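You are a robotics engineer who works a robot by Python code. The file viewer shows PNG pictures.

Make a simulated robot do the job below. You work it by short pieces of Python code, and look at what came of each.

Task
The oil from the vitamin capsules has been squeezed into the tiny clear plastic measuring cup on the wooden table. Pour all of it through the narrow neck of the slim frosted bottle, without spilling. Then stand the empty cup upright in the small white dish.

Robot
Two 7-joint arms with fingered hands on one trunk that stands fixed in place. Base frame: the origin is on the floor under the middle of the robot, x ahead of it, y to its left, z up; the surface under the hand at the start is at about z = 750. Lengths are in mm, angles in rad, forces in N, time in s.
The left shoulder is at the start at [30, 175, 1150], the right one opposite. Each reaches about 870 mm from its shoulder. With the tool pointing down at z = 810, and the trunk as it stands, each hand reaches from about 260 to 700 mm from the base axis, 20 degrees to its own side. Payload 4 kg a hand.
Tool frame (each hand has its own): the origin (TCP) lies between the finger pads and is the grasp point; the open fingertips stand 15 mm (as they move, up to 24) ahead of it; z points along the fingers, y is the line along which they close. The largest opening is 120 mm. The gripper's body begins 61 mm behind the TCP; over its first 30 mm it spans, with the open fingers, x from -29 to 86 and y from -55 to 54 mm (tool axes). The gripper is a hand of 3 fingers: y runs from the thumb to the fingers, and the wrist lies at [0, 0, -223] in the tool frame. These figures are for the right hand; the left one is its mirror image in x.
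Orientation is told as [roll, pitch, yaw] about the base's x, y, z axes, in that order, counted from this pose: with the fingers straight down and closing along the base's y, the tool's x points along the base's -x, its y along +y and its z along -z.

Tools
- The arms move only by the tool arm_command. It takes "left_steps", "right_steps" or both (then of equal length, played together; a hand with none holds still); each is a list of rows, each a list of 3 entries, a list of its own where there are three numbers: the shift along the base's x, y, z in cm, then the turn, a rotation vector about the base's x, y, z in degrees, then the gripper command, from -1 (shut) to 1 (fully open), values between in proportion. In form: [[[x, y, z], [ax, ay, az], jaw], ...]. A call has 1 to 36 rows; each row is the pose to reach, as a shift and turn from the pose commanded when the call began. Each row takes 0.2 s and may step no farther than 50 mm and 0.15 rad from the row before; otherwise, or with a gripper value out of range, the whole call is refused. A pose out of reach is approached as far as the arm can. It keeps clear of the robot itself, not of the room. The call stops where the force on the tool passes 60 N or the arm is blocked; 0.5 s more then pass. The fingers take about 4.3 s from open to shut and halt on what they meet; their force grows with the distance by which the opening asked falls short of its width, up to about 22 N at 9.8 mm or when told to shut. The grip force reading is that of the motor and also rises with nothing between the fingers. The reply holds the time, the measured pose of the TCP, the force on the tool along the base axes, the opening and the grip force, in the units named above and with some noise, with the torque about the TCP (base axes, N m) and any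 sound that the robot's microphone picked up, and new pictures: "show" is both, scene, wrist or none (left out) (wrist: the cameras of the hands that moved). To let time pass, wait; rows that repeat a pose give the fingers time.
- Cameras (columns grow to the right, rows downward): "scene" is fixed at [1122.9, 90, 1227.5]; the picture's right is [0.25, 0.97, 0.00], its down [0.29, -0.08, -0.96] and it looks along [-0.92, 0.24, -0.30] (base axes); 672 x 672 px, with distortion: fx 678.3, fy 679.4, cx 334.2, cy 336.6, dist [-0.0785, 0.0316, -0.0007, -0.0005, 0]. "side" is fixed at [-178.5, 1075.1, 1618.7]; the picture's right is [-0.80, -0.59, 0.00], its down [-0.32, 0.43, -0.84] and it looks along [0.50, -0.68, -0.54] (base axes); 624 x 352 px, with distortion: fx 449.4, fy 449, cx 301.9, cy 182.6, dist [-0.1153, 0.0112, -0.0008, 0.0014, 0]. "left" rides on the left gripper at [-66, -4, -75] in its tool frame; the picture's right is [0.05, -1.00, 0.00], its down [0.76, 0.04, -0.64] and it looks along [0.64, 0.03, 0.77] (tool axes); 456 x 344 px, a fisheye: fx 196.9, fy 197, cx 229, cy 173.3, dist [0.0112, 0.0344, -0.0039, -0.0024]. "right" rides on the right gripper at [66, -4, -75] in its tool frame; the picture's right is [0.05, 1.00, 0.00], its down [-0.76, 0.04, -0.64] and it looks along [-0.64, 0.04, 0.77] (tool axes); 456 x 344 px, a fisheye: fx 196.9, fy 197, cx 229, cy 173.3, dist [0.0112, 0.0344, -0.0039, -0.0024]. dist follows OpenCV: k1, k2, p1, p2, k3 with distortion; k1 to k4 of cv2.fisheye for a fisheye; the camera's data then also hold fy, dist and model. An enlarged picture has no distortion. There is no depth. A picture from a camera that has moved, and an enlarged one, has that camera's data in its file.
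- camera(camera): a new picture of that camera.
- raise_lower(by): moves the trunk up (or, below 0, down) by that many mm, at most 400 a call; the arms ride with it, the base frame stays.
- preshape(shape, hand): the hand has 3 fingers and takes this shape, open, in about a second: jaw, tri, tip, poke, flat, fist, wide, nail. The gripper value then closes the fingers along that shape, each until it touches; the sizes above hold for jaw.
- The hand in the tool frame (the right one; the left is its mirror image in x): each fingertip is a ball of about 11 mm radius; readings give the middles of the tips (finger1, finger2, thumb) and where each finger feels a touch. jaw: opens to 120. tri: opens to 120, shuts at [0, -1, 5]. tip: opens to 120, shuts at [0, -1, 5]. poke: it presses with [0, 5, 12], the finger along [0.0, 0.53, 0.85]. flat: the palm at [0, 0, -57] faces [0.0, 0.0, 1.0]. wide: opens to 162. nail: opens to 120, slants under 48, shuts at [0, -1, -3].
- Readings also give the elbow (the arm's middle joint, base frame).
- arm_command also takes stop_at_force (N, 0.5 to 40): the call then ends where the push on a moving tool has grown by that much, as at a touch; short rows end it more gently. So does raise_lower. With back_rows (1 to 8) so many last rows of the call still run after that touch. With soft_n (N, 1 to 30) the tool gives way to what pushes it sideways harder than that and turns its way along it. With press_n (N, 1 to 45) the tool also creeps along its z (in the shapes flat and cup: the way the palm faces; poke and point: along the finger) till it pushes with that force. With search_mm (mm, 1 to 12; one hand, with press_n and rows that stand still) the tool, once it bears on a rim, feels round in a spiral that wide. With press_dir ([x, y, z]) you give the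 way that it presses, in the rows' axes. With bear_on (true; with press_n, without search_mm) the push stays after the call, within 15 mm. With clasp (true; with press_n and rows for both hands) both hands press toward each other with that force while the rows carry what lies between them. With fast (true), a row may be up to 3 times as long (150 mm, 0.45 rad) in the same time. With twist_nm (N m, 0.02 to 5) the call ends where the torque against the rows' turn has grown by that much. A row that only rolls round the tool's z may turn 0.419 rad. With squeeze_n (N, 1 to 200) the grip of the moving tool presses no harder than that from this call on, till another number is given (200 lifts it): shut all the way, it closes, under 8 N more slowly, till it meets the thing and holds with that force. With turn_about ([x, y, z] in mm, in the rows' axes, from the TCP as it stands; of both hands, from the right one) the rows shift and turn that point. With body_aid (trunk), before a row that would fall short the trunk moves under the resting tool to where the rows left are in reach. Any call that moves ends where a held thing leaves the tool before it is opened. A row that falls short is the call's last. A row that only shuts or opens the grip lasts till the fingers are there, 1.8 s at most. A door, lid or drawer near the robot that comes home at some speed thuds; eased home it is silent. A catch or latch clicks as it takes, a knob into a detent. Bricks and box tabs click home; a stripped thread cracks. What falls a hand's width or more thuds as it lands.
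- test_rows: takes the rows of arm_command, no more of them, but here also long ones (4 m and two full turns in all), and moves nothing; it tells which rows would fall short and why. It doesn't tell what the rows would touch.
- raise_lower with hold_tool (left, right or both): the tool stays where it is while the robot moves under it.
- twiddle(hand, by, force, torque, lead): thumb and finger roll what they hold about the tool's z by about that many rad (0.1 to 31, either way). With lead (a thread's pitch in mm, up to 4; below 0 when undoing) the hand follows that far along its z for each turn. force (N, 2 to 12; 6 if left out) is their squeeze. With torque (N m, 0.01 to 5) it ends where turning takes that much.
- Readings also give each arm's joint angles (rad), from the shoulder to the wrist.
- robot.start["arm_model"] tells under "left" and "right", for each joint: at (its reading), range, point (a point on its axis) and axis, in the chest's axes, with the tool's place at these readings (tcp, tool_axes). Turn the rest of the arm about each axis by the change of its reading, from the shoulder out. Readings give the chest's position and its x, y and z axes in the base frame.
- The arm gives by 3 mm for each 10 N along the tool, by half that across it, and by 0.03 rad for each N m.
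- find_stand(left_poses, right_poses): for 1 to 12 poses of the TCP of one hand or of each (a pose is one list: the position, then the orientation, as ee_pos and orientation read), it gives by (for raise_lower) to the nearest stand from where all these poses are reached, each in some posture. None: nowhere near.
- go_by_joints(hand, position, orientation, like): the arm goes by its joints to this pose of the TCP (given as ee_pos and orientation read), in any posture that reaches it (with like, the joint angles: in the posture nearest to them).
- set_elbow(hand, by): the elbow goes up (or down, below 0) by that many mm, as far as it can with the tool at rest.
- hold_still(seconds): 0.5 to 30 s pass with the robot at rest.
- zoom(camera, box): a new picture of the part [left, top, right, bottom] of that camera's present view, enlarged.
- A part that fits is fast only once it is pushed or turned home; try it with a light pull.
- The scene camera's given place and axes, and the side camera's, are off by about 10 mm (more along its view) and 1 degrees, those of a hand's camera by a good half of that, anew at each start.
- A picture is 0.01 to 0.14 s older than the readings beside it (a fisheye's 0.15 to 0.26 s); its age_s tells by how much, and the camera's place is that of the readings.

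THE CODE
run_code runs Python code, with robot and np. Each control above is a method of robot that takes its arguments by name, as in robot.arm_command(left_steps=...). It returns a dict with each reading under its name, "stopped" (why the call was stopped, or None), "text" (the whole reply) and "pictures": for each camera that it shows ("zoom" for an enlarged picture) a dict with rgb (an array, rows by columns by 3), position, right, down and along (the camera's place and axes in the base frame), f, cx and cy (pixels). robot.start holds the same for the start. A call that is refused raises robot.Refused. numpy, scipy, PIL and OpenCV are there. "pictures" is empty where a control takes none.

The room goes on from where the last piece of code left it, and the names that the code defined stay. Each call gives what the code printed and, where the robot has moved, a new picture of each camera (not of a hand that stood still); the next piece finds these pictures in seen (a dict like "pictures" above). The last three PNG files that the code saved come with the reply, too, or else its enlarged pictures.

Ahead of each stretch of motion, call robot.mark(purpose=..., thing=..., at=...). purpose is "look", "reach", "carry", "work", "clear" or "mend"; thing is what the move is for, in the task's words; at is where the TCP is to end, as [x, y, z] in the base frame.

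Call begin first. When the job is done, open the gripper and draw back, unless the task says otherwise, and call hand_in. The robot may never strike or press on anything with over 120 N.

Request:
begin()

```text
The code runs in /workdir/runs/start0.
clock: 0.0
left_ee_pos: [287.3, 402.4, 1193.3]
left_orientation: [-0.002, 0.0, -0.001]
left_contact_force: [-0.1, -0.5, -0.1]
left_ft_torque: [0.01, 0.02, 0.0]
left_opening: 119.8
left_gripper_force: 0.0
left_shape: jaw
left_fingertips: [[-15.0, 71.3, 5.2], [14.9, 70.8, 5.2], [-0.7, -72.0, 3.7]]
left_joint angles: [0.328, -0.183, -0.096, 1.885, -0.347, 1.306, 1.216]
left_elbow: [5.5, 284.1, 1463.7]
right_ee_pos: [447.0, 33.7, 1158.5]
right_orientation: [0.0, 0.0, 0.0]
right_contact_force: [0.6, -0.4, 0.7]
right_ft_torque: [0.03, 0.02, 0.01]
right_opening: 120.1
right_gripper_force: 0.0
right_shape: jaw
right_fingertips: [[15.1, 70.3, 4.9], [-14.9, 70.4, 4.8], [-1.3, -72.3, 2.5]]
right_joint angles: [-0.494, 0.578, 0.136, 1.485, -0.372, 1.311, -0.819]
right_elbow: [214.3, -163.4, 1428.8]
trunk travel left (down, up): [-211.0, 329.0]
chest position: [1.8, -0.4, 1148.9]
chest axes: [[1.0, 0.0004, -0.0003], [-0.0004, 1.0, -0.0001], [0.0003, 0.0001, 1.0]]
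at 0 s; pictures: scene, right, left, side
```

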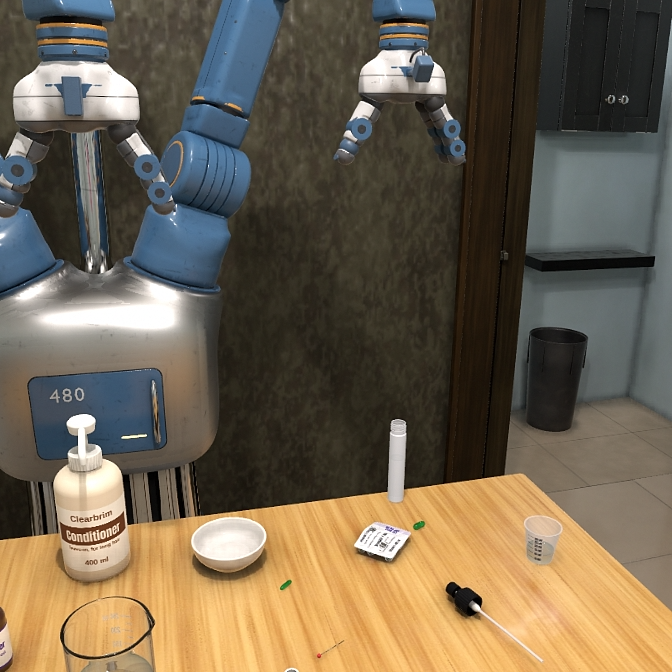

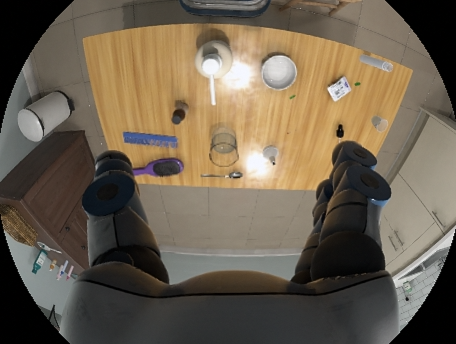

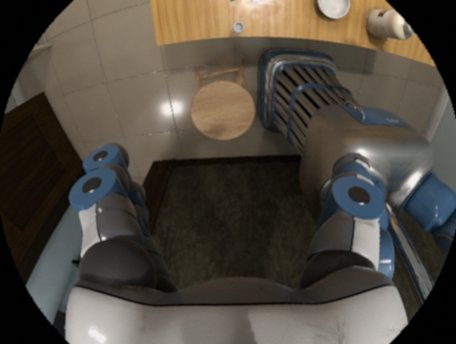

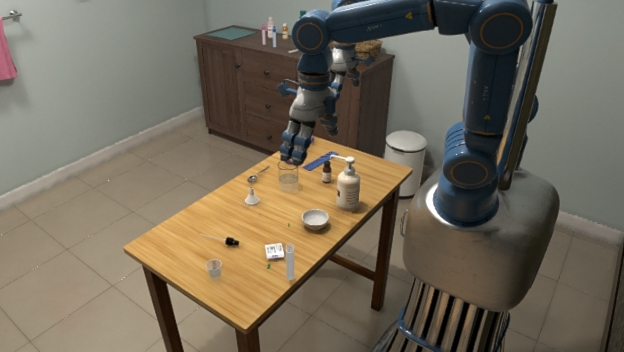

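```python
import json
print(robot.start.keys())
print(robot.start["arm_model"])
for k,p in robot.start["pictures"].items():
    print(k,{a:(b if a!='rgb' else b.shape) for a,b in p.items()})
from PIL import Image
z1=robot.zoom(camera="scene",box=[490,490,602,602])
z2=robot.zoom(camera="scene",box=[342,405,454,517])
z3=robot.zoom(camera="scene",box=[173,490,285,602])
for z in (z1,z2,z3):
    print({a:(b if a!='rgb' else b.shape) for a,b in z["pictures"]["zoom"].items()})
```

```text
dict_keys(['stopped', 'text', 'clock', 'left_ee_pos', 'left_orientation', 'left_contact_force', 'left_ft_torque', 'left_opening', 'left_gripper_force', 'left_shape', 'left_fingertips', 'left_joint angles', 'left_elbow', 'right_ee_pos', 'right_orientation', 'right_contact_force', 'right_ft_torque', 'right_opening', 'right_gripper_force', 'right_shape', 'right_fingertips', 'right_joint angles', 'right_elbow', 'trunk travel left (down, up)', 'chest position', 'chest axes', 'pictures', 'arm_model'])
{'left': {'at': [0.32865, -0.18396, -0.09634, 1.8853, -0.34802, 1.30586, 1.2158], 'range': [[-2.25147, 2.25147], [-1.46608, 2.05949], [-2.56563, 2.56563], [0.03491, 2.56563], [-2.86234, 2.86234], [-2.00713, 2.00713], [-3.00197, 3.00197]], 'point': [[29.7, 120.1, -150.1], [29.7, 174.9, 0.2], [12.4, 203.1, 94.4], [4.2, 284.7, 315.4], [97.2, 332.3, 322.4], [286.2, 402.4, 267.7], [286.2, 402.4, 197.7]], 'axis': [[-0.0003, 0.3429, 0.9394], [-0.3227, 0.8891, -0.3246], [0.1734, -0.2816, -0.9437], [-0.4107, 0.8503, -0.3292], [-0.9049, -0.3358, 0.2617], [-0.3479, 0.9375, 0.0], [-0.0002, 0.0, 1.0]], 'slides': [False, False, False, False, False, False, False], 'tcp': [286.2, 402.4, 45.1], 'tool_axes': [[-1.0, -0.0003, -0.0002], [-0.0003, 1.0, 0.0], [0.0002, 0.0, -1.0]]}, 'right': {'at': [-0.4934, 0.57788, 0.13579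, 1.48615, -0.37088, 1.31022, -0.81804], 'range': [[-2.25147, 2.25147], [-1.46608, 2.05949], [-2.56563, 2.56563], [0.03491, 2.56563], [-2.86234, 2.86234], [-2.00713, 2.00713], [-3.00197, 3.00197]], 'point': [[29.7, -120.2, -150.1], [29.7, -175.1, 0.2], [77.7, -179.5, 87.6], [213.7, -165.8, 279.7], [298.3, -104.4, 286.8], [445.6, 33.6, 233.0], [445.6, 33.6, 163.0]], 'axis': [[0.0003, 0.343, -0.9394], [-0.4738, 0.8273, 0.3019], [0.4809, -0.0442, 0.8757], [-0.5693, 0.7438, 0.3502], [0.7051, 0.6608, -0.2573], [-0.6838, 0.7297, -0.0002], [0.0003, 0.0001, -1.0]], 'slides': [False, False, False, False, False, False, False], 'tcp': [445.6, 33.6, 10.4], 'tool_axes': [[-1.0, -0.0003, -0.0003], [-0.0003, 1.0, 0.0001], [0.0003, 0.0001, -1.0]]}}
scene {'position': array([1122.9,   90. , 1227.5]), 'right': array([0.2549, 0.967 , 0.    ]), 'down': array([ 0.2856, -0.0753, -0.9554]), 'along': array([-0.9238,  0.2435, -0.2953]), 'f': 678.3, 'cx': 334.2, 'cy': 336.6, 'fy': 679.4, 'dist': array([-0.0785,  0.0316, -0.0007, -0.0005,  0.    ]), 'model': 'radial', 'age_s': 0.097, 'rgb': (672, 672, 3)}
right {'position': array([ 380.7,   31.1, 1233. ]), 'right': array([-5.470e-02,  9.985e-01,  3.000e-04]), 'down': array([0.7629, 0.0415, 0.6453]), 'along': array([ 0.6443,  0.0355, -0.7639]), 'f': 196.9, 'cx': 229.0, 'cy': 173.3, 'fy': 197.0, 'dist': array([ 0.0112,  0.0344, -0.0039, -0.0024]), 'model': 'fisheye', 'age_s': 0.202, 'rgb': (344, 456, 3)}
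left {'position': array([ 352.6,  398.7, 1270. ]), 'right': array([-5.530e-02, -9.985e-01,  9.000e-04]), 'down': array([-0.7635,  0.0429,  0.6443]), 'along': array([-0.6434,  0.0348, -0.7647]), 'f': 196.9, 'cx': 229.0, 'cy': 173.3, 'fy': 197.0, 'dist': array([ 0.0112,  0.0344, -0.0039, -0.0024]), 'model': 'fisheye', 'age_s': 0.173, 'rgb': (344, 456, 3)}
side {'position': array([-178.5, 1075.1, 1618.7]), 'right': array([-0.8047, -0.5937,  0.    ]), 'down': array([-0.3183,  0.4314, -0.8441]), 'along': array([ 0.5011, -0.6793, -0.5362]), 'f': 449.4, 'cx': 301.9, 'cy': 182.6, 'fy': 449.0, 'dist': array([-0.1153,  0.0112, -0.0008,  0.0014,  0.    ]), 'model': 'radial', 'age_s': 0.104, 'rgb': (352, 624, 3)}
{'position': array([1122.9,   90. , 1227.5]), 'right': array([0.2549, 0.967 , 0.    ]), 'down': array([ 0.2856, -0.0753, -0.9554]), 'along': array([-0.9238,  0.2435, -0.2953]), 'f': 3891.5, 'cx': -901.5, 'cy': -885.9, 'age_s': 0.097, 'rgb': (672, 672, 3)}
{'position': array([1122.9,   90. , 1227.5]), 'right': array([0.2549, 0.967 , 0.    ]), 'down': array([ 0.2856, -0.0753, -0.9554]), 'along': array([-0.9238,  0.2435, -0.2953]), 'f': 4024.6, 'cx': -45.8, 'cy': -405.8, 'age_s': 0.097, 'rgb': (672, 672, 3)}
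{'position': array([1122.9,   90. , 1227.5]), 'right': array([0.2549, 0.967 , 0.    ]), 'down': array([ 0.2856, -0.0753, -0.9554]), 'along': array([-0.9238,  0.2435, -0.2953]), 'f': 3948.2, 'cx': 956.2, 'cy': -895.6, 'age_s': 0.097, 'rgb': (672, 672, 3)}
at 0 s; pictures: 002_zoom.png, 003_zoom.png, 004_zoom.png
```

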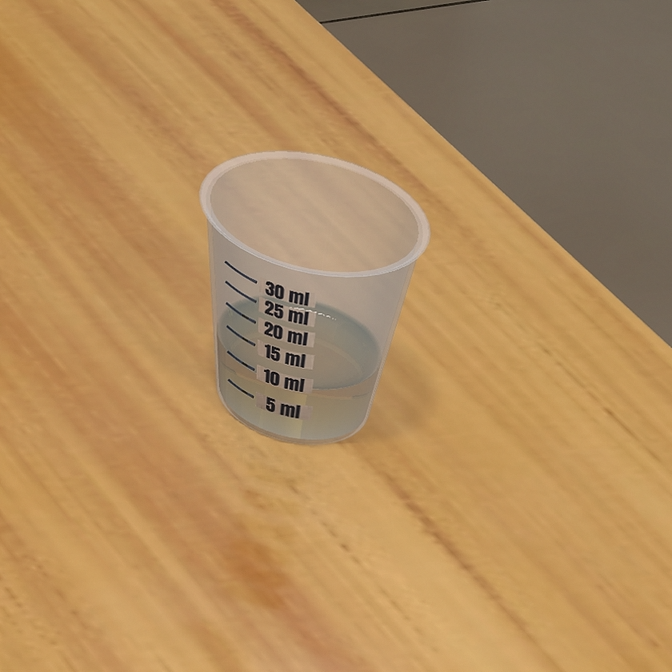

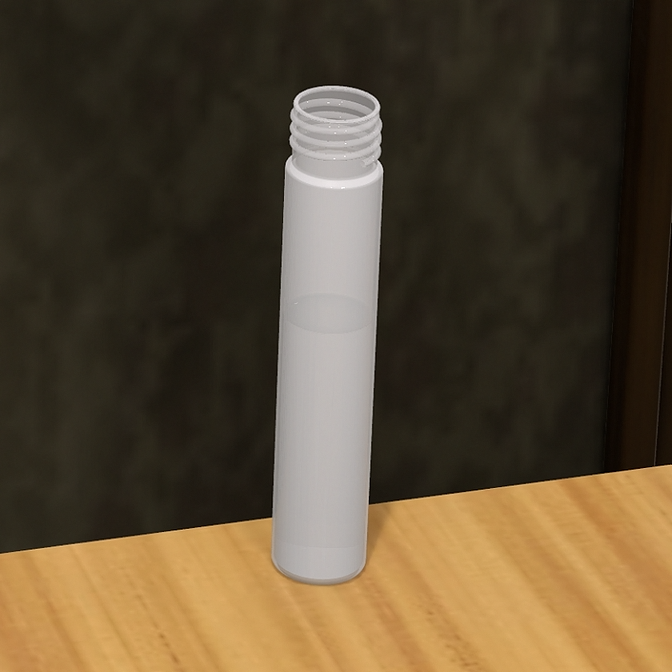

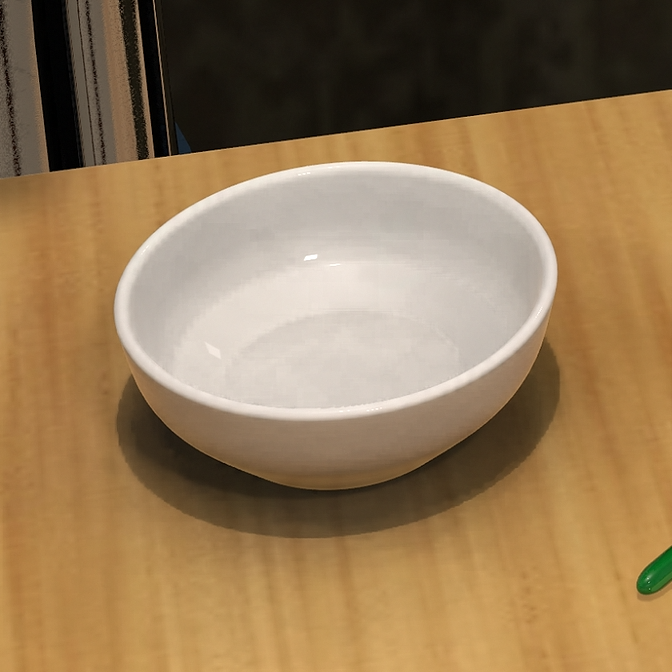

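```python
Z={'sc_cup':z1["pictures"]["zoom"],'sc_bot':z2["pictures"]["zoom"],'sc_dish':z3["pictures"]["zoom"]}
def zoom(cam,box,name=None):
    z=robot.zoom(camera=cam,box=box)["pictures"]["zoom"]
    if name: Z[name]=z
    print(name,{a:(b if a!='rgb' else b.shape) for a,b in z.items() if a in('f','cx','cy','rgb')})
    return z
zoom("side",[185,240,245,300],'sd_cup')
zoom("side",[260,232,320,292],'sd_bot')
zoom("side",[285,190,345,250],'sd_dish');
```

```text
sd_cup {'f': 2540.4, 'cx': 809.7, 'cy': -326.2, 'rgb': (350, 624, 3)}
sd_bot {'f': 2582.0, 'cx': 381.0, 'cy': -284.6, 'rgb': (350, 624, 3)}
sd_dish {'f': 2613.1, 'cx': 235.4, 'cy': -43.3, 'rgb': (350, 624, 3)}
at 0 s; pictures: 005_zoom.png, 006_zoom.png, 007_zoom.png
```

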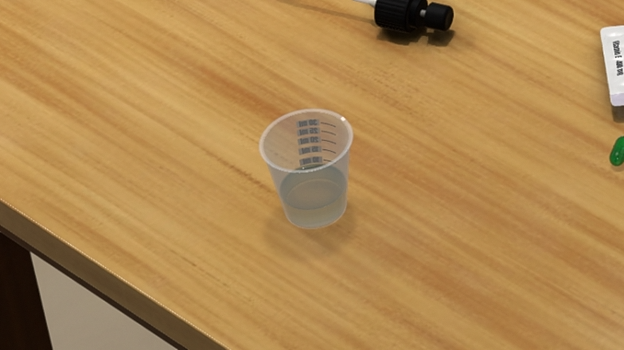

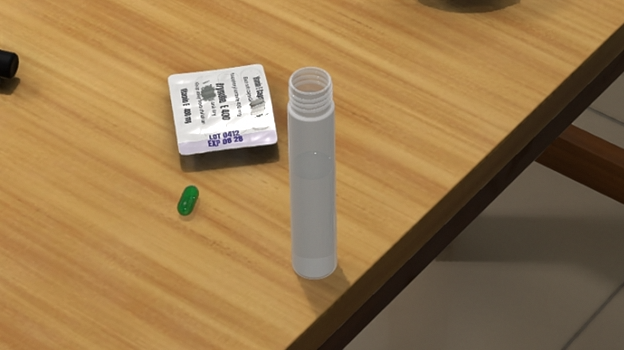

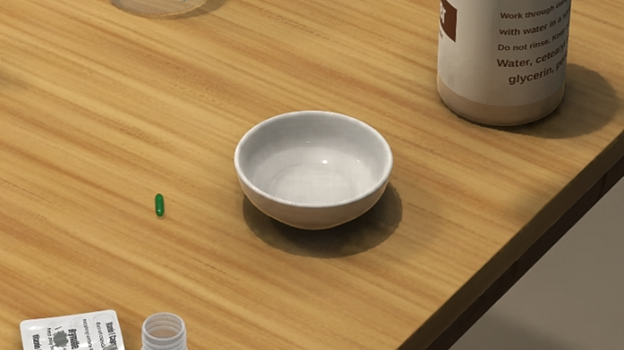

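```python
zoom("left",[208,0,268,60],'l_bot')
zoom("right",[320,40,420,140],'r_bot')
zoom("right",[240,40,360,180],'r_dish');
```

```text
l_bot {'f': 854.6, 'cx': 175.0, 'cy': 1005.1, 'rgb': (456, 456, 3)}
r_bot {'f': 232.5, 'cx': -42.7, 'cy': 498.4, 'rgb': (456, 456, 3)}
r_dish {'f': 466.5, 'cx': -0.3, 'cy': 437.3, 'rgb': (456, 456, 3)}
at 0 s; pictures: 008_zoom.png, 009_zoom.png, 010_zoom.png
```

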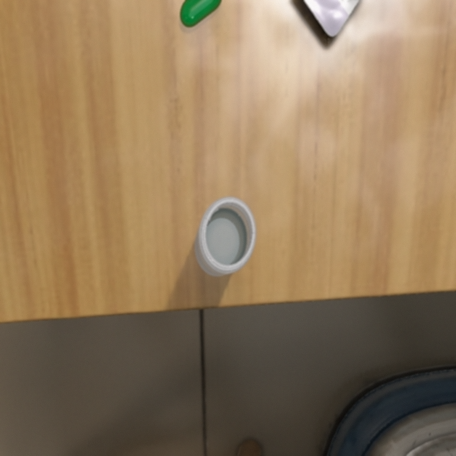

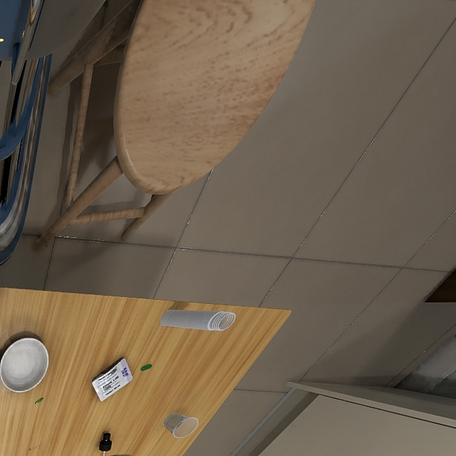

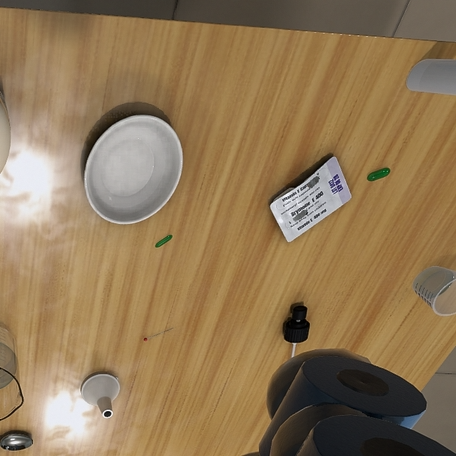

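```python
import cv2
from scipy.spatial.transform import Rotation as Rot
from scipy.optimize import least_squares
def ray(p,u,v):
    if 'dist' in p:
        K=np.array([[p['f'],0,p['cx']],[0,p['fy'],p['cy']],[0,0,1.]])
        pt=np.array([[[u,v]]],float)
        if p['model']=='fisheye': x,y=cv2.fisheye.undistortPoints(pt,K,np.array(p['dist'],float))[0,0]
        else: x,y=cv2.undistortPoints(pt,K,np.array(p['dist'],float))[0,0]
    else:
        x,y=(u-p['cx'])/p['f'],(v-p['cy'])/p['f']
    d=x*np.array(p['right'])+y*np.array(p['down'])+np.array(p['along'])
    return np.array(p['position'],float),d/np.linalg.norm(d)
def proj(p,X):
    X=np.atleast_2d(X)-p['position']
    c=np.stack([X@p['right'],X@p['down'],X@p['along']],1)
    if 'dist' in p:
        K=np.array([[p['f'],0,p['cx']],[0,p['fy'],p['cy']],[0,0,1.]])
        if p['model']=='fisheye': return cv2.fisheye.projectPoints(c[:,None],np.zeros(3),np.zeros(3),K,np.array(p['dist'],float))[0][:,0]
        return cv2.projectPoints(c,np.zeros(3),np.zeros(3),K,np.array(p['dist'],float))[0][:,0]
    return np.stack([c[:,0]/c[:,2]*p['f']+p['cx'],c[:,1]/c[:,2]*p['f']+p['cy']],1)
def tri(rays):
    A=np.zeros((3,3));b=np.zeros(3)
    for o,d in rays:
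        M=np.eye(3)-np.outer(d,d);A+=M;b+=M@o
    X=np.linalg.solve(A,b)
    return X,[round(float(np.linalg.norm(np.cross(X-o,d))),1) for o,d in rays]
def onz(r,z):
    o,d=r;return o+d*(z-o[2])/d[2]
np.set_printoptions(precision=2,suppress=True)
print('cup rim',tri([ray(Z['sc_cup'],315,214),ray(Z['sd_cup'],306,140),ray(Z['r_bot'],185,427)]))
print('cup rim',tri([ray(Z['sc_cup'],315,214),ray(Z['sd_cup'],306,140)]))
print('cup bottom',tri([ray(Z['sc_cup'],294,400),ray(Z['sd_cup'],316,208)]))
print('bot top',tri([ray(Z['sc_bot'],337,104),ray(Z['sd_bot'],310,81)]))
print('bot top',tri([ray(Z['sc_bot'],337,104),ray(Z['sd_bot'],310,81),ray(Z['l_bot'],228,234),ray(Z['r_bot'],227,321)]))
print('bot bottom',tri([ray(Z['sc_bot'],319,560),ray(Z['sd_bot'],315,264)]))
print('dish',tri([ray(Z['sc_dish'],336,290),ray(Z['sd_dish'],313,159),ray(Z['r_dish'],133,168)]))
print('dish',tri([ray(Z['sc_dish'],336,290),ray(Z['sd_dish'],313,159)]))
print('capsule',tri([ray(Z['r_dish'],378.5,174),ray(Z['sd_bot'],188,200),ray(robot.start['pictures']['scene'],419,525)]))
```

```text
cup rim (array([542.25, 493.09, 792.06]), [4.8, 4.3, 3.3])
cup rim (array([538.85, 495.76, 793.18]), [3.7, 3.7])
cup bottom (array([538.27, 495.94, 749.95]), [3.8, 3.8])
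bot top (array([371.77, 377.21, 863.03]), [3.7, 3.7])
bot top (array([372.5, 377. , 861.9]), [4.5, 3.1, 7.3, 8.0])
bot bottom (array([370.93, 376.77, 750.99]), [3.9, 3.9])
dish (array([453.68, 146.77, 781.29]), [4.6, 3.1, 2.9])
dish (array([452.35, 145.44, 780.12]), [3.5, 3.5])
capsule (array([448.31, 380.29, 754.92]), [4.2, 4.7, 5.3])
at 0 s; pictures: none, as the robot has not moved
```

```python
S=robot.start
R0=np.array([[-1,0,0],[0,1,0],[0,0,-1.]]).T
def Rtool(o): return Rot.from_euler('xyz',o).as_matrix()@R0
def tips(r,h): return np.array(r[h+'_ee_pos'])+np.array(r[h+'_fingertips'])@Rtool(r[h+'_orientation']).T
def overlay(p,pts,rad=None,fn='o.png',scale=1):
    im=np.ascontiguousarray(p['rgb']).copy()
    if scale!=1: im=cv2.resize(im,None,fx=scale,fy=scale,interpolation=cv2.INTER_CUBIC)
    for X in np.atleast_2d(pts):
        u,v=(proj(p,X)[0]+.5)*scale-.5
        cv2.drawMarker(im,(int(round(u)),int(round(v))),(255,0,0),cv2.MARKER_CROSS,7,1)
        if rad:
            d=X-p['position'];L=np.linalg.norm(d);d/=L;a=np.cross(d,[0.1,0.2,1]);a/=np.linalg.norm(a);b=np.cross(d,a)
            t=np.linspace(0,2*np.pi,40)
            rr=rad/np.sqrt(1-(rad/L)**2)
            for q in (proj(p,X+rr*(np.outer(np.cos(t),a)+np.outer(np.sin(t),b)))+.5)*scale-.5: cv2.circle(im,(int(round(q[0])),int(round(q[1]))),1,(255,255,0),-1)
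    Image.fromarray(im).save(fn)
zoom("scene",[325,50,475,200],'sc_lh');overlay(Z['sc_lh'],tips(S,'left'),11,'a.png',1.5)
zoom("scene",[0,80,190,270],'sc_rh');overlay(Z['sc_rh'],tips(S,'right'),11,'b.png',1.5)
zoom("side",[245,110,349,170],'sd_lh');overlay(Z['sd_lh'],tips(S,'left'),11,'c.png',1.5)
```

```text
sc_lh {'f': 2962.8, 'cx': 43.5, 'cy': 1269.3, 'rgb': (672, 672, 3)}
sc_rh {'f': 2301.4, 'cx': 1163.0, 'cy': 894.8, 'rgb': (672, 672, 3)}
sd_lh {'f': 2605.2, 'cx': 340.8, 'cy': 423.2, 'rgb': (350, 624, 3)}
at 0 s; pictures: a.png, b.png, c.png
```

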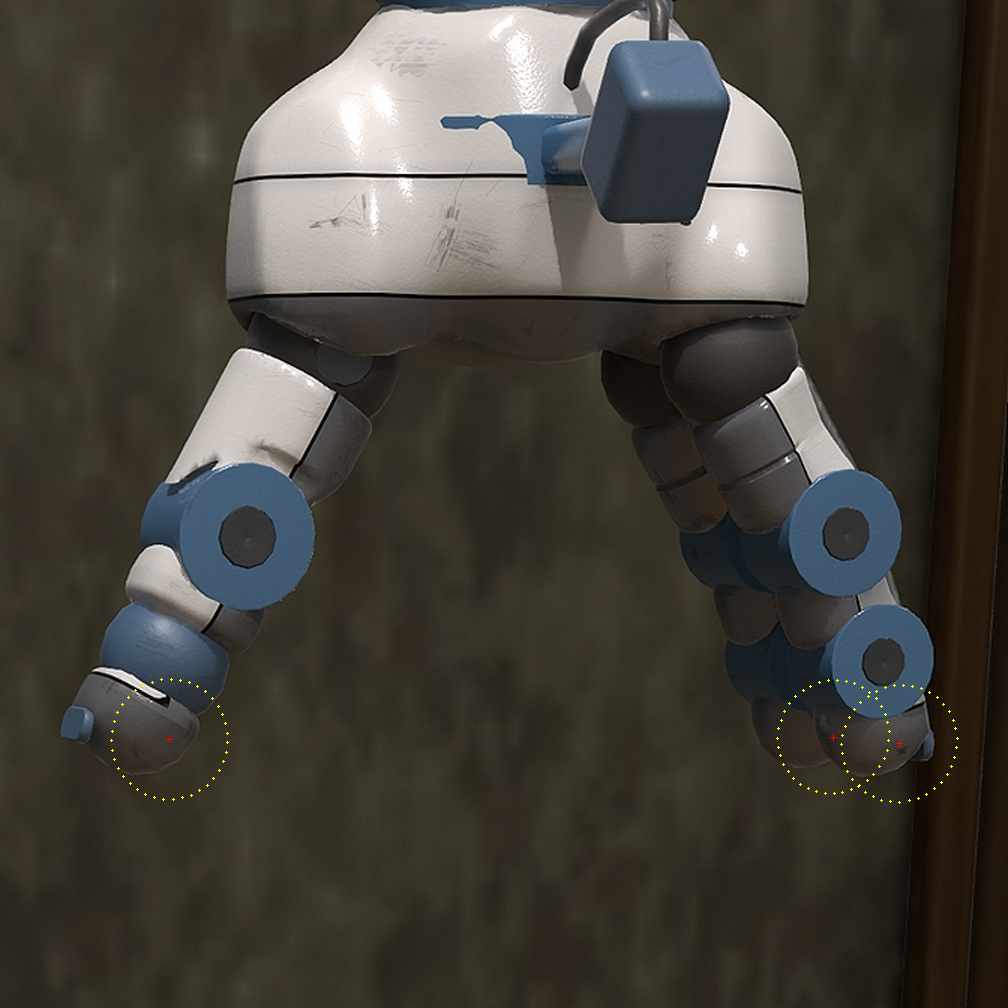

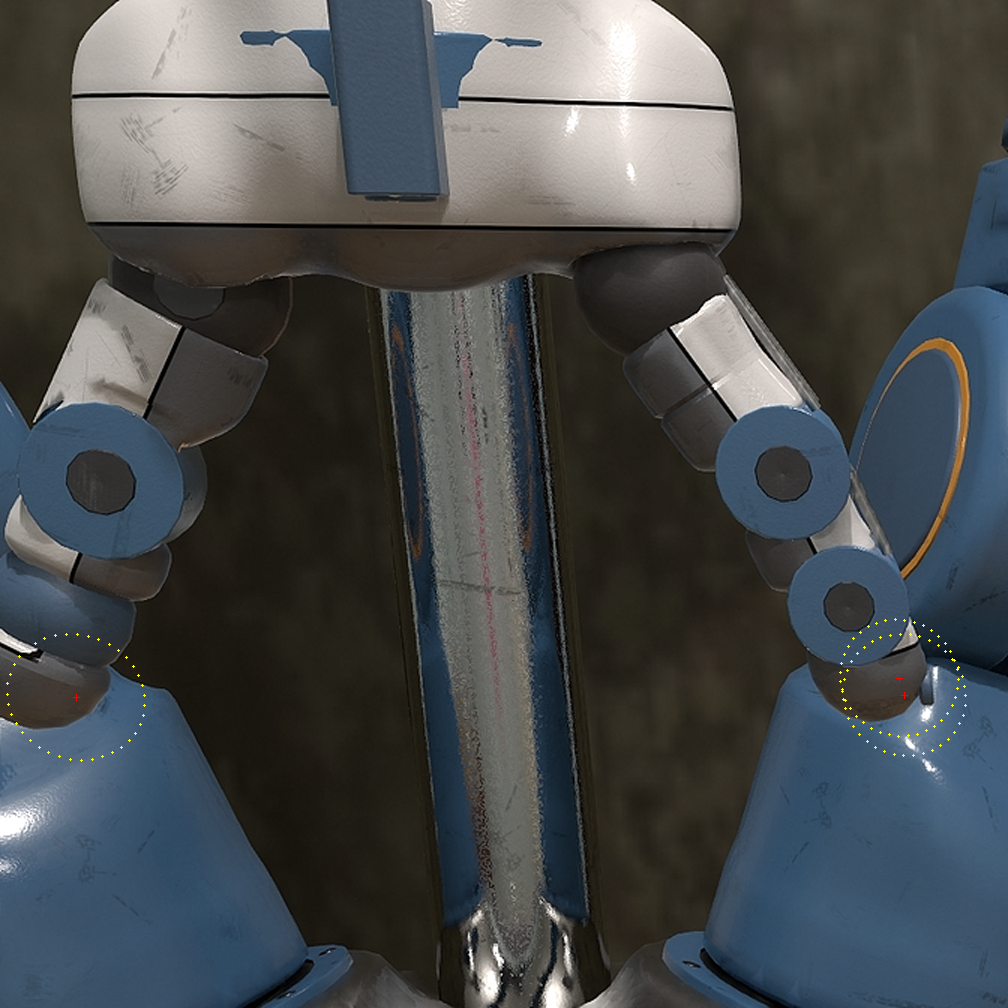

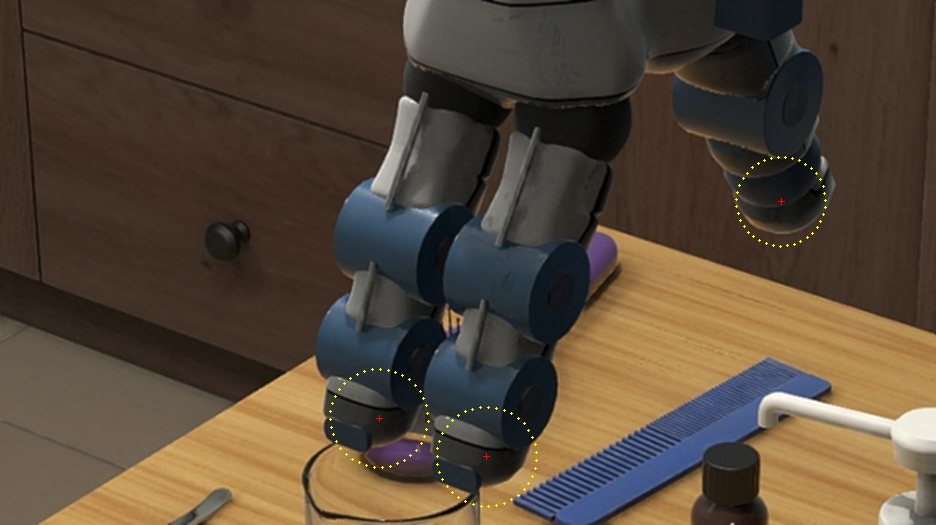

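```python
def Rz(d): return Rot.from_euler('z',d,degrees=True).as_matrix()
def Ry(d): return Rot.from_euler('y',d,degrees=True).as_matrix()
def Rpose(yaw,pitch): # pitch>0: tool points forward
    return Rz(yaw)@Ry(-pitch)@R0
cmdP=np.array(S['left_ee_pos']);cmdR=Rtool(S['left_orientation'])
def mkrows(poses,P0=None,Rr=None):
    P0=cmdP if P0 is None else P0;Rr=cmdR if Rr is None else Rr
    return [[list(map(float,(np.array(P)-P0)/10)),list(map(float,Rot.from_matrix(R@Rr.T).as_rotvec(degrees=True))),float(j)] for P,R,j in poses]
cup=np.array([540,497,750.]);bot=np.array([372,379,862.]);dish=np.array([453,148,755.])
for yaw in (30,0,-20,-45,-70,-90):
    a=10
    Rg=Rpose(yaw,-a);Pg=cup+[0,0,40]
    u=Rz(yaw)@[-1,0,0]
    lip_t=Rg.T@(cup+u*21.5+[0,0,42]-Pg)
    poses=[(Pg+[0,0,80],Rg,0.2),(Pg,Rg,0.2),(Pg+[0,0,100],Rg,0.2)]
    for th in (30,60,80,100,110,120):
        R=Rpose(yaw,th-a);poses.append((bot+[0,0,5]-R@lip_t,R,0.2))
    poses.append((bot+[20,-60,40],Rpose(yaw,40),0.2))
    poses.append((dish+[0,0,100],Rg,0.2))
    poses.append((dish+[0,0,40],Rg,0.2))
    r=robot.test_rows(left_steps=mkrows(poses))
    print(yaw,r['text'])
print(r.keys())
```

```text
30 left hand would fall short: row 2, 3, 10, 11, 12 (row 2: the arm is stretched; short by 60.0 mm and 0.0 rad; another posture of the arm reaches the last pose; with body_aid the robot looks for a place from which the rows are in reach)
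left fingertips at the last pose, as now bent (base frame): [[429.0, 217.0, 789.0], [403.0, 202.0, 794.0], [488.0, 85.0, 793.0]]
0 left hand would fall short: row 2 (row 2: the arm is stretched; short by 20.0 mm and 0.0 rad; another posture of the arm reaches the last pose; with body_aid the robot looks for a place from which the rows are in reach)
left fingertips at the last pose, as now bent (base frame): [[466.0, 219.0, 789.0], [437.0, 219.0, 794.0], [452.0, 76.0, 793.0]]
-20 every row is in reach
left fingertips at the last pose, as now bent (base frame): [[490.0, 210.0, 789.0], [462.0, 220.0, 794.0], [427.0, 81.0, 793.0]]
-45 left hand would fall short: row 11 (row 11: the arm would meet the other arm; short by 21.0 mm and 0.087 rad; another posture of the arm reaches the last pose; with body_aid the robot looks for a place from which the rows are in reach)
left fingertips at the last pose, as now bent (base frame): [[512.0, 189.0, 789.0], [491.0, 209.0, 794.0], [401.0, 97.0, 793.0]]
-70 every row is in reach
left fingertips at the last pose, as now bent (base frame): [[524.0, 159.0, 789.0], [514.0, 187.0, 794.0], [384.0, 124.0, 793.0]]
-90 left hand would fall short: row 9, 10, 11 (row 9: joint 6 at its end (1 is at the shoulder); short by 6.0 mm and 0.227 rad; another posture of the arm reaches the last pose; with body_aid the robot looks for a place from which the rows are in reach)
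left fingertips at the last pose, as now bent (base frame): [[523.0, 134.0, 789.0], [523.0, 164.0, 794.0], [380.0, 149.0, 793.0]]
dict_keys(['stopped', 'text', 'left hand would fall short', 'left fingertips at the last pose, as now bent (base frame)', 'pictures'])
at 0 s; pictures: scene, side
```

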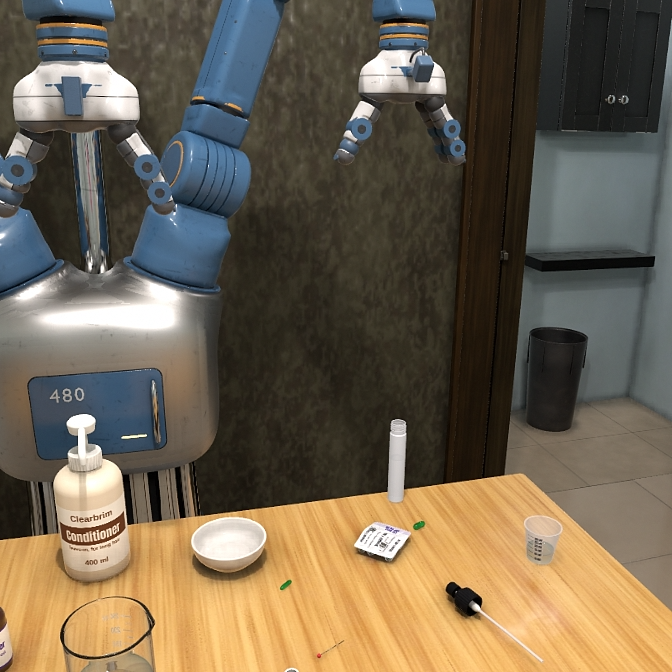

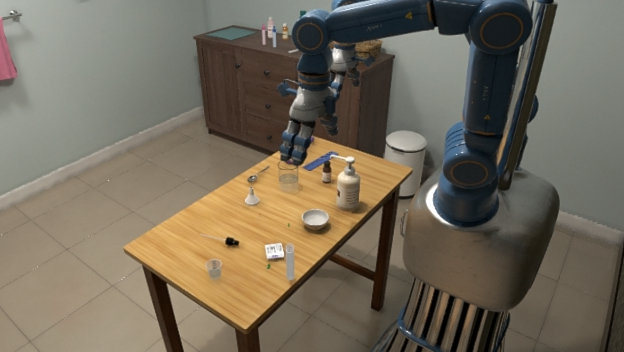

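```python
def zoom_at(cam,X,half,name,p=None):
    p=p or robot.camera(camera=cam)['pictures'][cam]
    u,v=proj(p,np.array(X,float))[0];H,W=p['rgb'].shape[:2]
    hx=half;hy=half*(H/W if cam=='side' else 1)
    l=int(np.clip(u-hx,0,W-2*hx));t=int(np.clip(v-hy,0,H-2*hy))
    return zoom(cam,[l,t,int(l+2*hx),int(t+2*hy)],name)
def sheet(names,fn,scale=1):
    ims=[cv2.resize(Z[n]['rgb'],None,fx=scale,fy=scale,interpolation=cv2.INTER_CUBIC) for n in names]
    H=max(i.shape[0] for i in ims)
    Image.fromarray(np.hstack([np.pad(i,((0,H-i.shape[0]),(0,0),(0,0))) for i in ims])).save(fn)
zoom_at('right',[540,496,780],12,'r_cup');zoom_at('right',[372,377,850],12,'r_bot2')
sheet(['r_cup','r_bot2'],'a.png')
zoom('left',[135,20,185,70],'l_corner');zoom('left',[312,0,356,30],'l_dish')
sheet(['l_corner','l_dish'],'b.png')
zoom('scene',[400,450,540,590],'sc_corner');zoom('scene',[250,560,362,672],'sc_pin')
sheet(['sc_corner','sc_pin'],'c.png')
```

```text
r_cup {'f': 1701.1, 'cx': -1442.2, 'cy': 795.4, 'rgb': (456, 456, 3)}
r_bot2 {'f': 1326.6, 'cx': -1323.0, 'cy': 1315.5, 'rgb': (456, 456, 3)}
l_corner {'f': 982.3, 'cx': 666.2, 'cy': 1030.2, 'rgb': (456, 456, 3)}
l_dish {'f': 957.6, 'cx': -517.8, 'cy': 1338.3, 'rgb': (456, 456, 3)}
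sc_corner {'f': 3163.7, 'cx': -306.8, 'cy': -529.9, 'rgb': (672, 672, 3)}
sc_pin {'f': 3911.2, 'cx': 501.5, 'cy': -1297.9, 'rgb': (672, 672, 3)}
at 0 s; pictures: a.png, b.png, c.png
```

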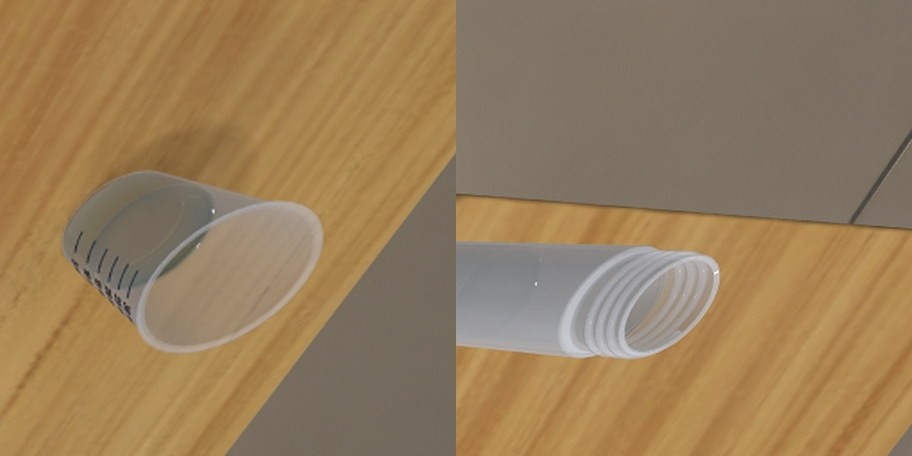

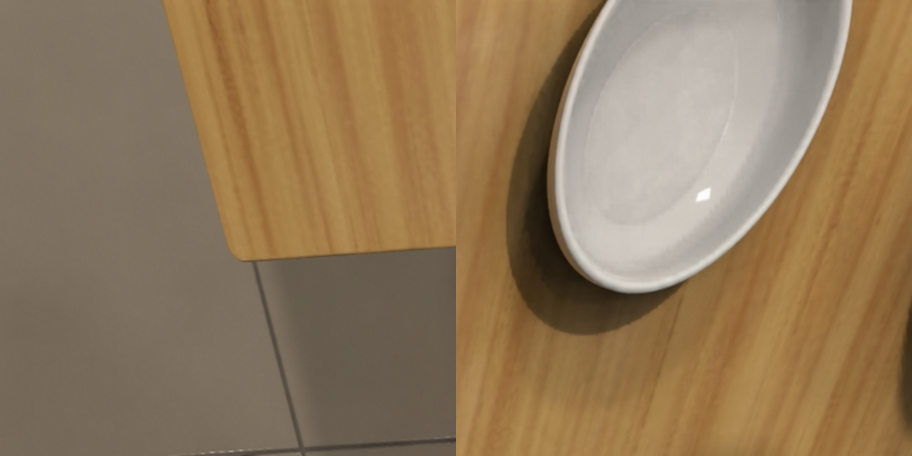

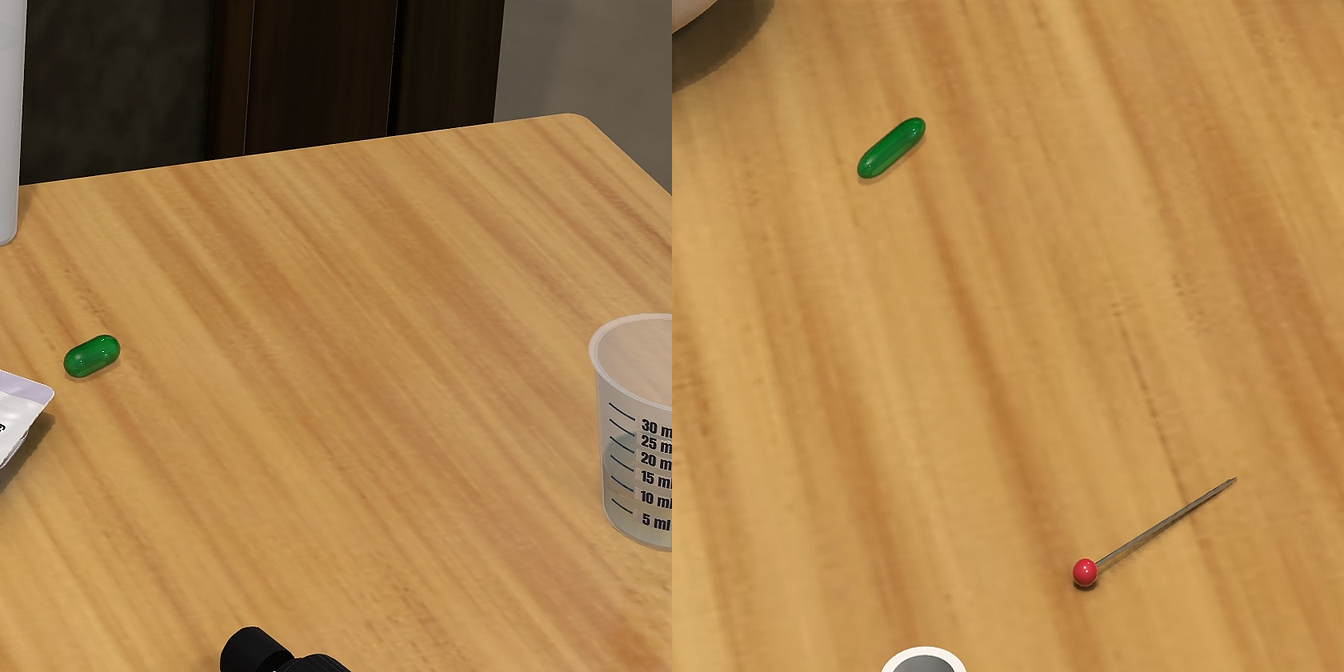

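```python
zoom('side',[195,290,299,350],'sd_corner');zoom('side',[215,180,319,240],'sd_pin')
sheet(['sd_corner','sd_pin'],'a.png')
zoom('right',[400,58,424,82],'r_corner');zoom('right',[250,110,310,170],'r_pin')
sheet(['r_corner','r_pin'],'b.png')
zoom('right',[70,24,98,52],'r_corner2');zoom('side',[350,140,454,200],'sd_corner2')
sheet(['r_corner2','sd_corner2'],'c.png')
```

```text
sd_corner {'f': 2478.6, 'cx': 622.9, 'cy': -597.4, 'rgb': (350, 624, 3)}
sd_pin {'f': 2601.3, 'cx': 515.7, 'cy': 15.1, 'rgb': (350, 624, 3)}
r_corner {'f': 1063.2, 'cx': -1317.2, 'cy': 1103.3, 'rgb': (456, 456, 3)}
r_pin {'f': 1329.0, 'cx': -142.7, 'cy': 473.0, 'rgb': (456, 456, 3)}
r_corner2 {'f': 1131.4, 'cx': 1465.6, 'cy': 1383.2, 'rgb': (456, 456, 3)}
sd_corner2 {'f': 2585.8, 'cx': -269.8, 'cy': 248.3, 'rgb': (350, 624, 3)}
at 0 s; pictures: a.png, b.png, c.png
```

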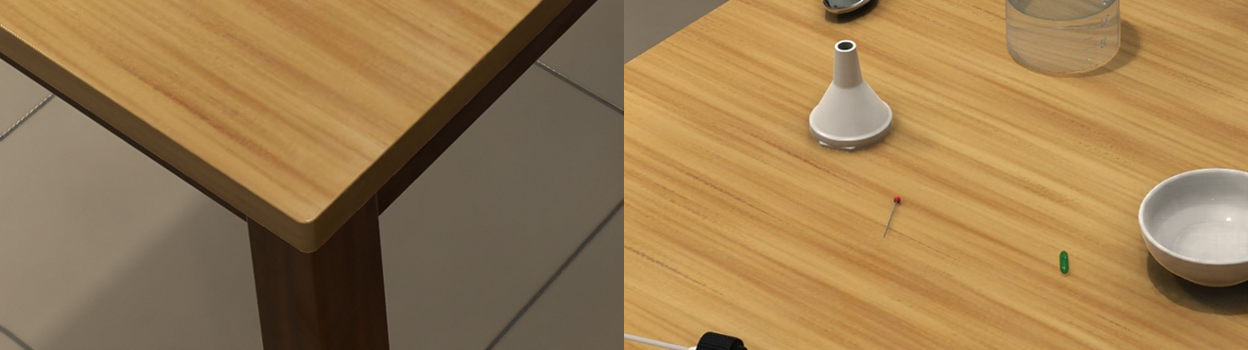

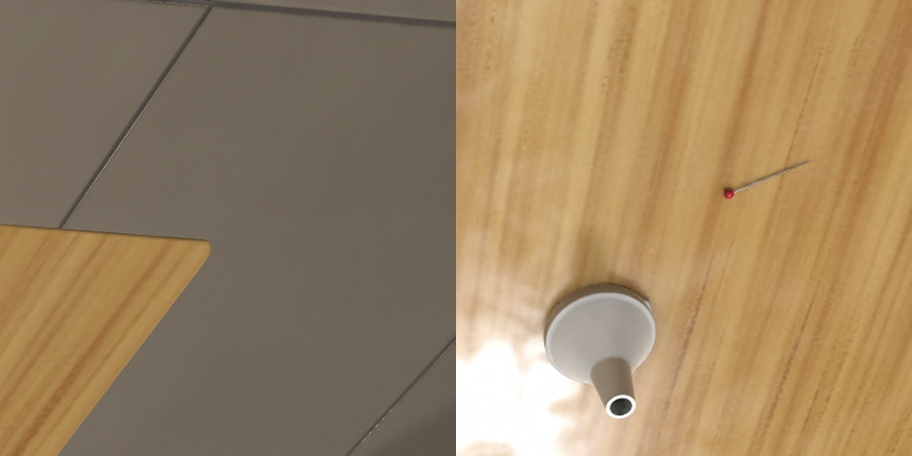

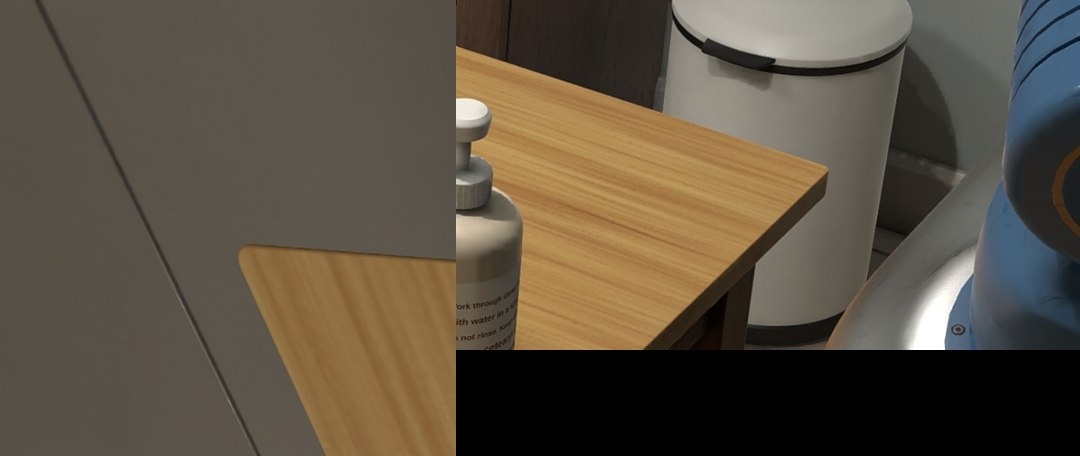

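```python
CAM={'sc':0,'sd':1,'l':2,'r':3}
corr=np.zeros((4,6))
def fix(name,c=None,p=None):
    c=(corr if c is None else c)[CAM[name.split('_')[0]]];p=dict(Z[name] if p is None else p)
    A=np.stack([p['right'],p['down'],p['along']],1)
    p['position']=p['position']+A@c[3:];A=A@Rot.from_rotvec(c[:3],degrees=True).as_matrix()
    p['right'],p['down'],p['along']=A.T
    return p
obs=[('cup','sc_cup',315,214),('cup','sd_cup',306,140),('cup','r_cup',229,276),
('bot','sc_bot',337,104),('bot','sd_bot',310,81),('bot','l_bot',227.5,235),('bot','r_bot2',669-456,305),
('dish','sc_dish',336,290),('dish','sd_dish',313.5,159),('dish','r_dish',134,169),
('cap1','sc_corner',91.5,355.5),('cap1','sd_bot',188,200),('cap1','r_dish',378.5,174),
('cap2','sc_pin',891-672,147.5),('cap2','sd_pin',1064-624,262),('cap2','r_dish',164,240.5),
('pin','sc_pin',1084.5-672,572),('pin','sd_pin',897-624,200),('pin','r_pin',729-456,194),
('pint','sc_pin',1237-672,477),('pint','sd_pin',884-624,238),('pint','r_pin',809-456,160),
('fun','sd_pin',846-624,45.5),('fun','r_pin',621-456,406),('fun','sc_pin',924-672,673),
('cor','sc_corner',578,112),('cor','sd_corner',309,225),('cor','l_corner',231,261),('cor','r_corner',220,241),
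('cor2','r_corner2',233,245),('cor2','sd_corner2',832-456,167),
]
known={}
tl,tr=tips(S,'left'),tips(S,'right')
for i in range(3): known['L%d'%i]=tl[i];known['R%d'%i]=tr[i]
obs+=[('L2','sc_lh',139/1.5,715/1.5),('L0','sc_lh',874/1.5,717/1.5),('L1','sc_lh',808/1.5,711/1.5),('R2','sc_rh',44/1.5,665/1.5),('R1','sc_rh',866/1.5,662/1.5),
('L0','sd_lh',372/1.5,403/1.5),('L1','sd_lh',481/1.5,440/1.5),('L2','sd_lh',781/1.5,189/1.5)]
flat={'cor':0,'cor2':0,'pint':0.3,'pin':2.0}
def BA(show=True):
    global corr,PT,TZ
    names=sorted({o[0] for o in obs}-set(known))
    x0=np.r_[corr.ravel(),750,np.concatenate([tri([ray(fix(o[1]),o[2],o[3]) for o in obs if o[0]==n])[0] for n in names])]
    def f(x):
        c=x[:24].reshape(4,6);P=dict(zip(names,x[25:].reshape(-1,3)));P.update(known);r=[]
        F={n:fix(n,c) for n in {o[1] for o in obs}}
        for n,im,u,v in obs:
            p=F[im];o,d=ray(p,u,v);e=np.cross(P[n]-o,d)
            r+=list(e/(1.0 if n in known else (0.9 if im[0] in 'lr' and np.linalg.norm(P[n]-o)>300 else 0.5)))
        for n,h in flat.items(): r.append((P[n][2]-h-x[24])/0.4)
        sg=np.array([[.6,.6,.6,6,6,10]]*2+[[.35,.35,.35,3,3,3]]*2)
        return np.r_[r,(c/sg).ravel()]
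    s=least_squares(f,x0);corr=s.x[:24].reshape(4,6);TZ=s.x[24];PT=dict(zip(names,s.x[25:].reshape(-1,3)))
    sd=np.sqrt(np.diag(np.linalg.inv(s.jac.T@s.jac)))
    if show:
        print('cost',s.cost,'table',TZ,sd[24]);print(corr)
        for i,n in enumerate(names): print(n,PT[n],sd[25+3*i:28+3*i])
        e=np.linalg.norm(s.fun[:3*len(obs)].reshape(-1,3),axis=1);print([(o[0],o[1],round(float(k),1)) for o,k in zip(obs,e) if k>1.5])
BA()
```

```text
cost 16.9117794365868 table 747.3094105406527 1.5888399244264686
[[-0.04  0.16 -0.2   4.01  4.34  2.16]
 [-0.1  -0.16 -0.01  3.55  0.95  7.78]
 [ 0.37  0.01 -0.12 -1.26 -3.39 -2.43]
 [ 0.53  0.11 -0.07 -2.07  1.89 -7.3 ]]
bot [372.58 380.43 859.95] [1.36 1.16 1.11]
cap1 [445.24 385.06 751.72] [1.53 1.4  1.52]
cap2 [515.44 203.21 750.27] [1.63 1.17 1.6 ]
cor [351.08 582.59 747.19] [1.67 1.78 1.56]
cor2 [ 351.22 -353.14  747.32] [2.63 3.03 1.63]
cup [539.88 498.08 790.41] [1.45 1.82 1.45]
dish [452.09 150.1  776.53] [1.66 1.01 1.49]
fun [695.06 173.68 803.88] [1.7  1.45 1.6 ]
pin [625.48 213.45 749.31] [1.66 1.39 1.62]
pint [609.69 242.89 747.71] [1.62 1.41 1.61]
[('dish', 'r_dish', 2.2)]
at 0 s; pictures: none, as the robot has not moved
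```

```python
def circ(C,r,n=(0,0,1),k=48):
    n=np.array(n,float);n/=np.linalg.norm(n);a=np.cross(n,[0.3,0.9,0.1]);a/=np.linalg.norm(a);b=np.cross(n,a);t=np.linspace(0,2*np.pi,k,endpoint=False)
    return np.array(C)+r*(np.outer(np.cos(t),a)+np.outer(np.sin(t),b))
def draw(name,sets,scale=1.0):
    p=fix(name);im=cv2.resize(np.ascontiguousarray(p['rgb']),None,fx=scale,fy=scale,interpolation=cv2.INTER_CUBIC)
    cols=[(255,0,0),(0,0,255),(0,160,0),(255,0,255),(0,200,200)]
    for i,s in enumerate(sets):
        for q in (proj(p,s)+.5)*scale-.5: cv2.circle(im,(int(round(q[0])),int(round(q[1]))),1,cols[i%5],-1)
    return im
def rad(name,C,pts): return [round(float(np.linalg.norm(onz(ray(fix(name),u,v),C[2])-C)),1) for u,v in pts]
print('cup outer',rad('sc_cup',PT['cup'],[(200,197),(430,232),(290,151),(340,277)]))
print('cup inner',rad('sc_cup',PT['cup'],[(209,197),(421,232)]))
cb=np.r_[PT['cup'][:2],TZ];print('cup bottom',rad('sc_cup',cb,[(219,395),(367,420),(310,444)]))
print('bot outer',rad('sc_bot',PT['bot'],[(293,103),(381,106)]),'inner',rad('sc_bot',PT['bot'],[(298,103),(376,106)]))
print('dish outer',rad('sc_dish',PT['dish'],[(115,315),(557,268)]),'inner',rad('sc_dish',PT['dish'],[(129,315),(544,268)]))
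print('dish floor',tri([ray(fix('sc_dish'),343,372),ray(fix('l_dish'),660-456,118)]))
db=np.r_[PT['dish'][:2],TZ+5]
Image.fromarray(np.hstack([draw('sc_cup',[circ(PT['cup'],21.6),circ(cb,15)]),draw('sc_dish',[circ(PT['dish'],42),circ(db,23)])])).save('a.png')
from scipy.spatial.transform import Slerp
def seg(A,B,n,ease=False):
    sl=Slerp([0,1],Rot.from_matrix([A[1],B[1]]));out=[]
    for i in range(1,n+1):
        t=i/n
        if ease:t=t*t*(3-2*t)
        out.append((A[0]+(B[0]-A[0])*t,sl(t).as_matrix(),A[2]+(B[2]-A[2])*t))
    return out
for yaw in (0,-15,-30,-45,-60):
    Rg=Rpose(yaw,0);Pg=PT['cup']+[0,0,4];u=Rz(yaw)@[-1,0,0]
    lip_t=Rg.T@(PT['cup']+u*21.5-Pg)
    poses=seg((cmdP,cmdR,1),(Pg+[0,0,70],Rg,0),6)+[(Pg,Rg,0),(Pg+[0,0,60],Rg,0)]
    def pp(th): R=Rpose(yaw,th);return (PT['bot']+[0,0,5]-R@lip_t,R,0)
    poses+=seg(poses[-1],pp(40),5)
    poses+=[pp(t) for t in (50,60,70,80,90,100,110,115)]
    r=robot.test_rows(left_steps=mkrows(poses));print(yaw,r['text'].split('\n')[0])
    poses+=seg(poses[-1],(db+[0,0,110],Rg,0),9)+[(db+[0,0,47],Rg,0)]
    r=robot.test_rows(left_steps=mkrows(poses));print(yaw,len(poses),r['text'].split('\n')[0])
```

```text
cup outer [21.6, 21.8, 22.5, 21.4]
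cup inner [19.9, 20.1]
cup bottom [14.4, 14.3, 13.7]
bot outer [9.5, 9.5] inner [8.4, 8.4]
dish outer [42.4, 42.3] inner [39.8, 39.8]
dish floor (array([453.39, 150.49, 758.4 ]), [0.4, 0.4])
0 every row is in reach
0 31 every row is in reach
-15 every row is in reach
-15 31 every row is in reach
-30 every row is in reach
-30 31 every row is in reach
-45 every row is in reach
-45 31 every row is in reach
-60 every row is in reach
-60 31 every row is in reach
at 0 s; pictures: scene, side, a.png
```

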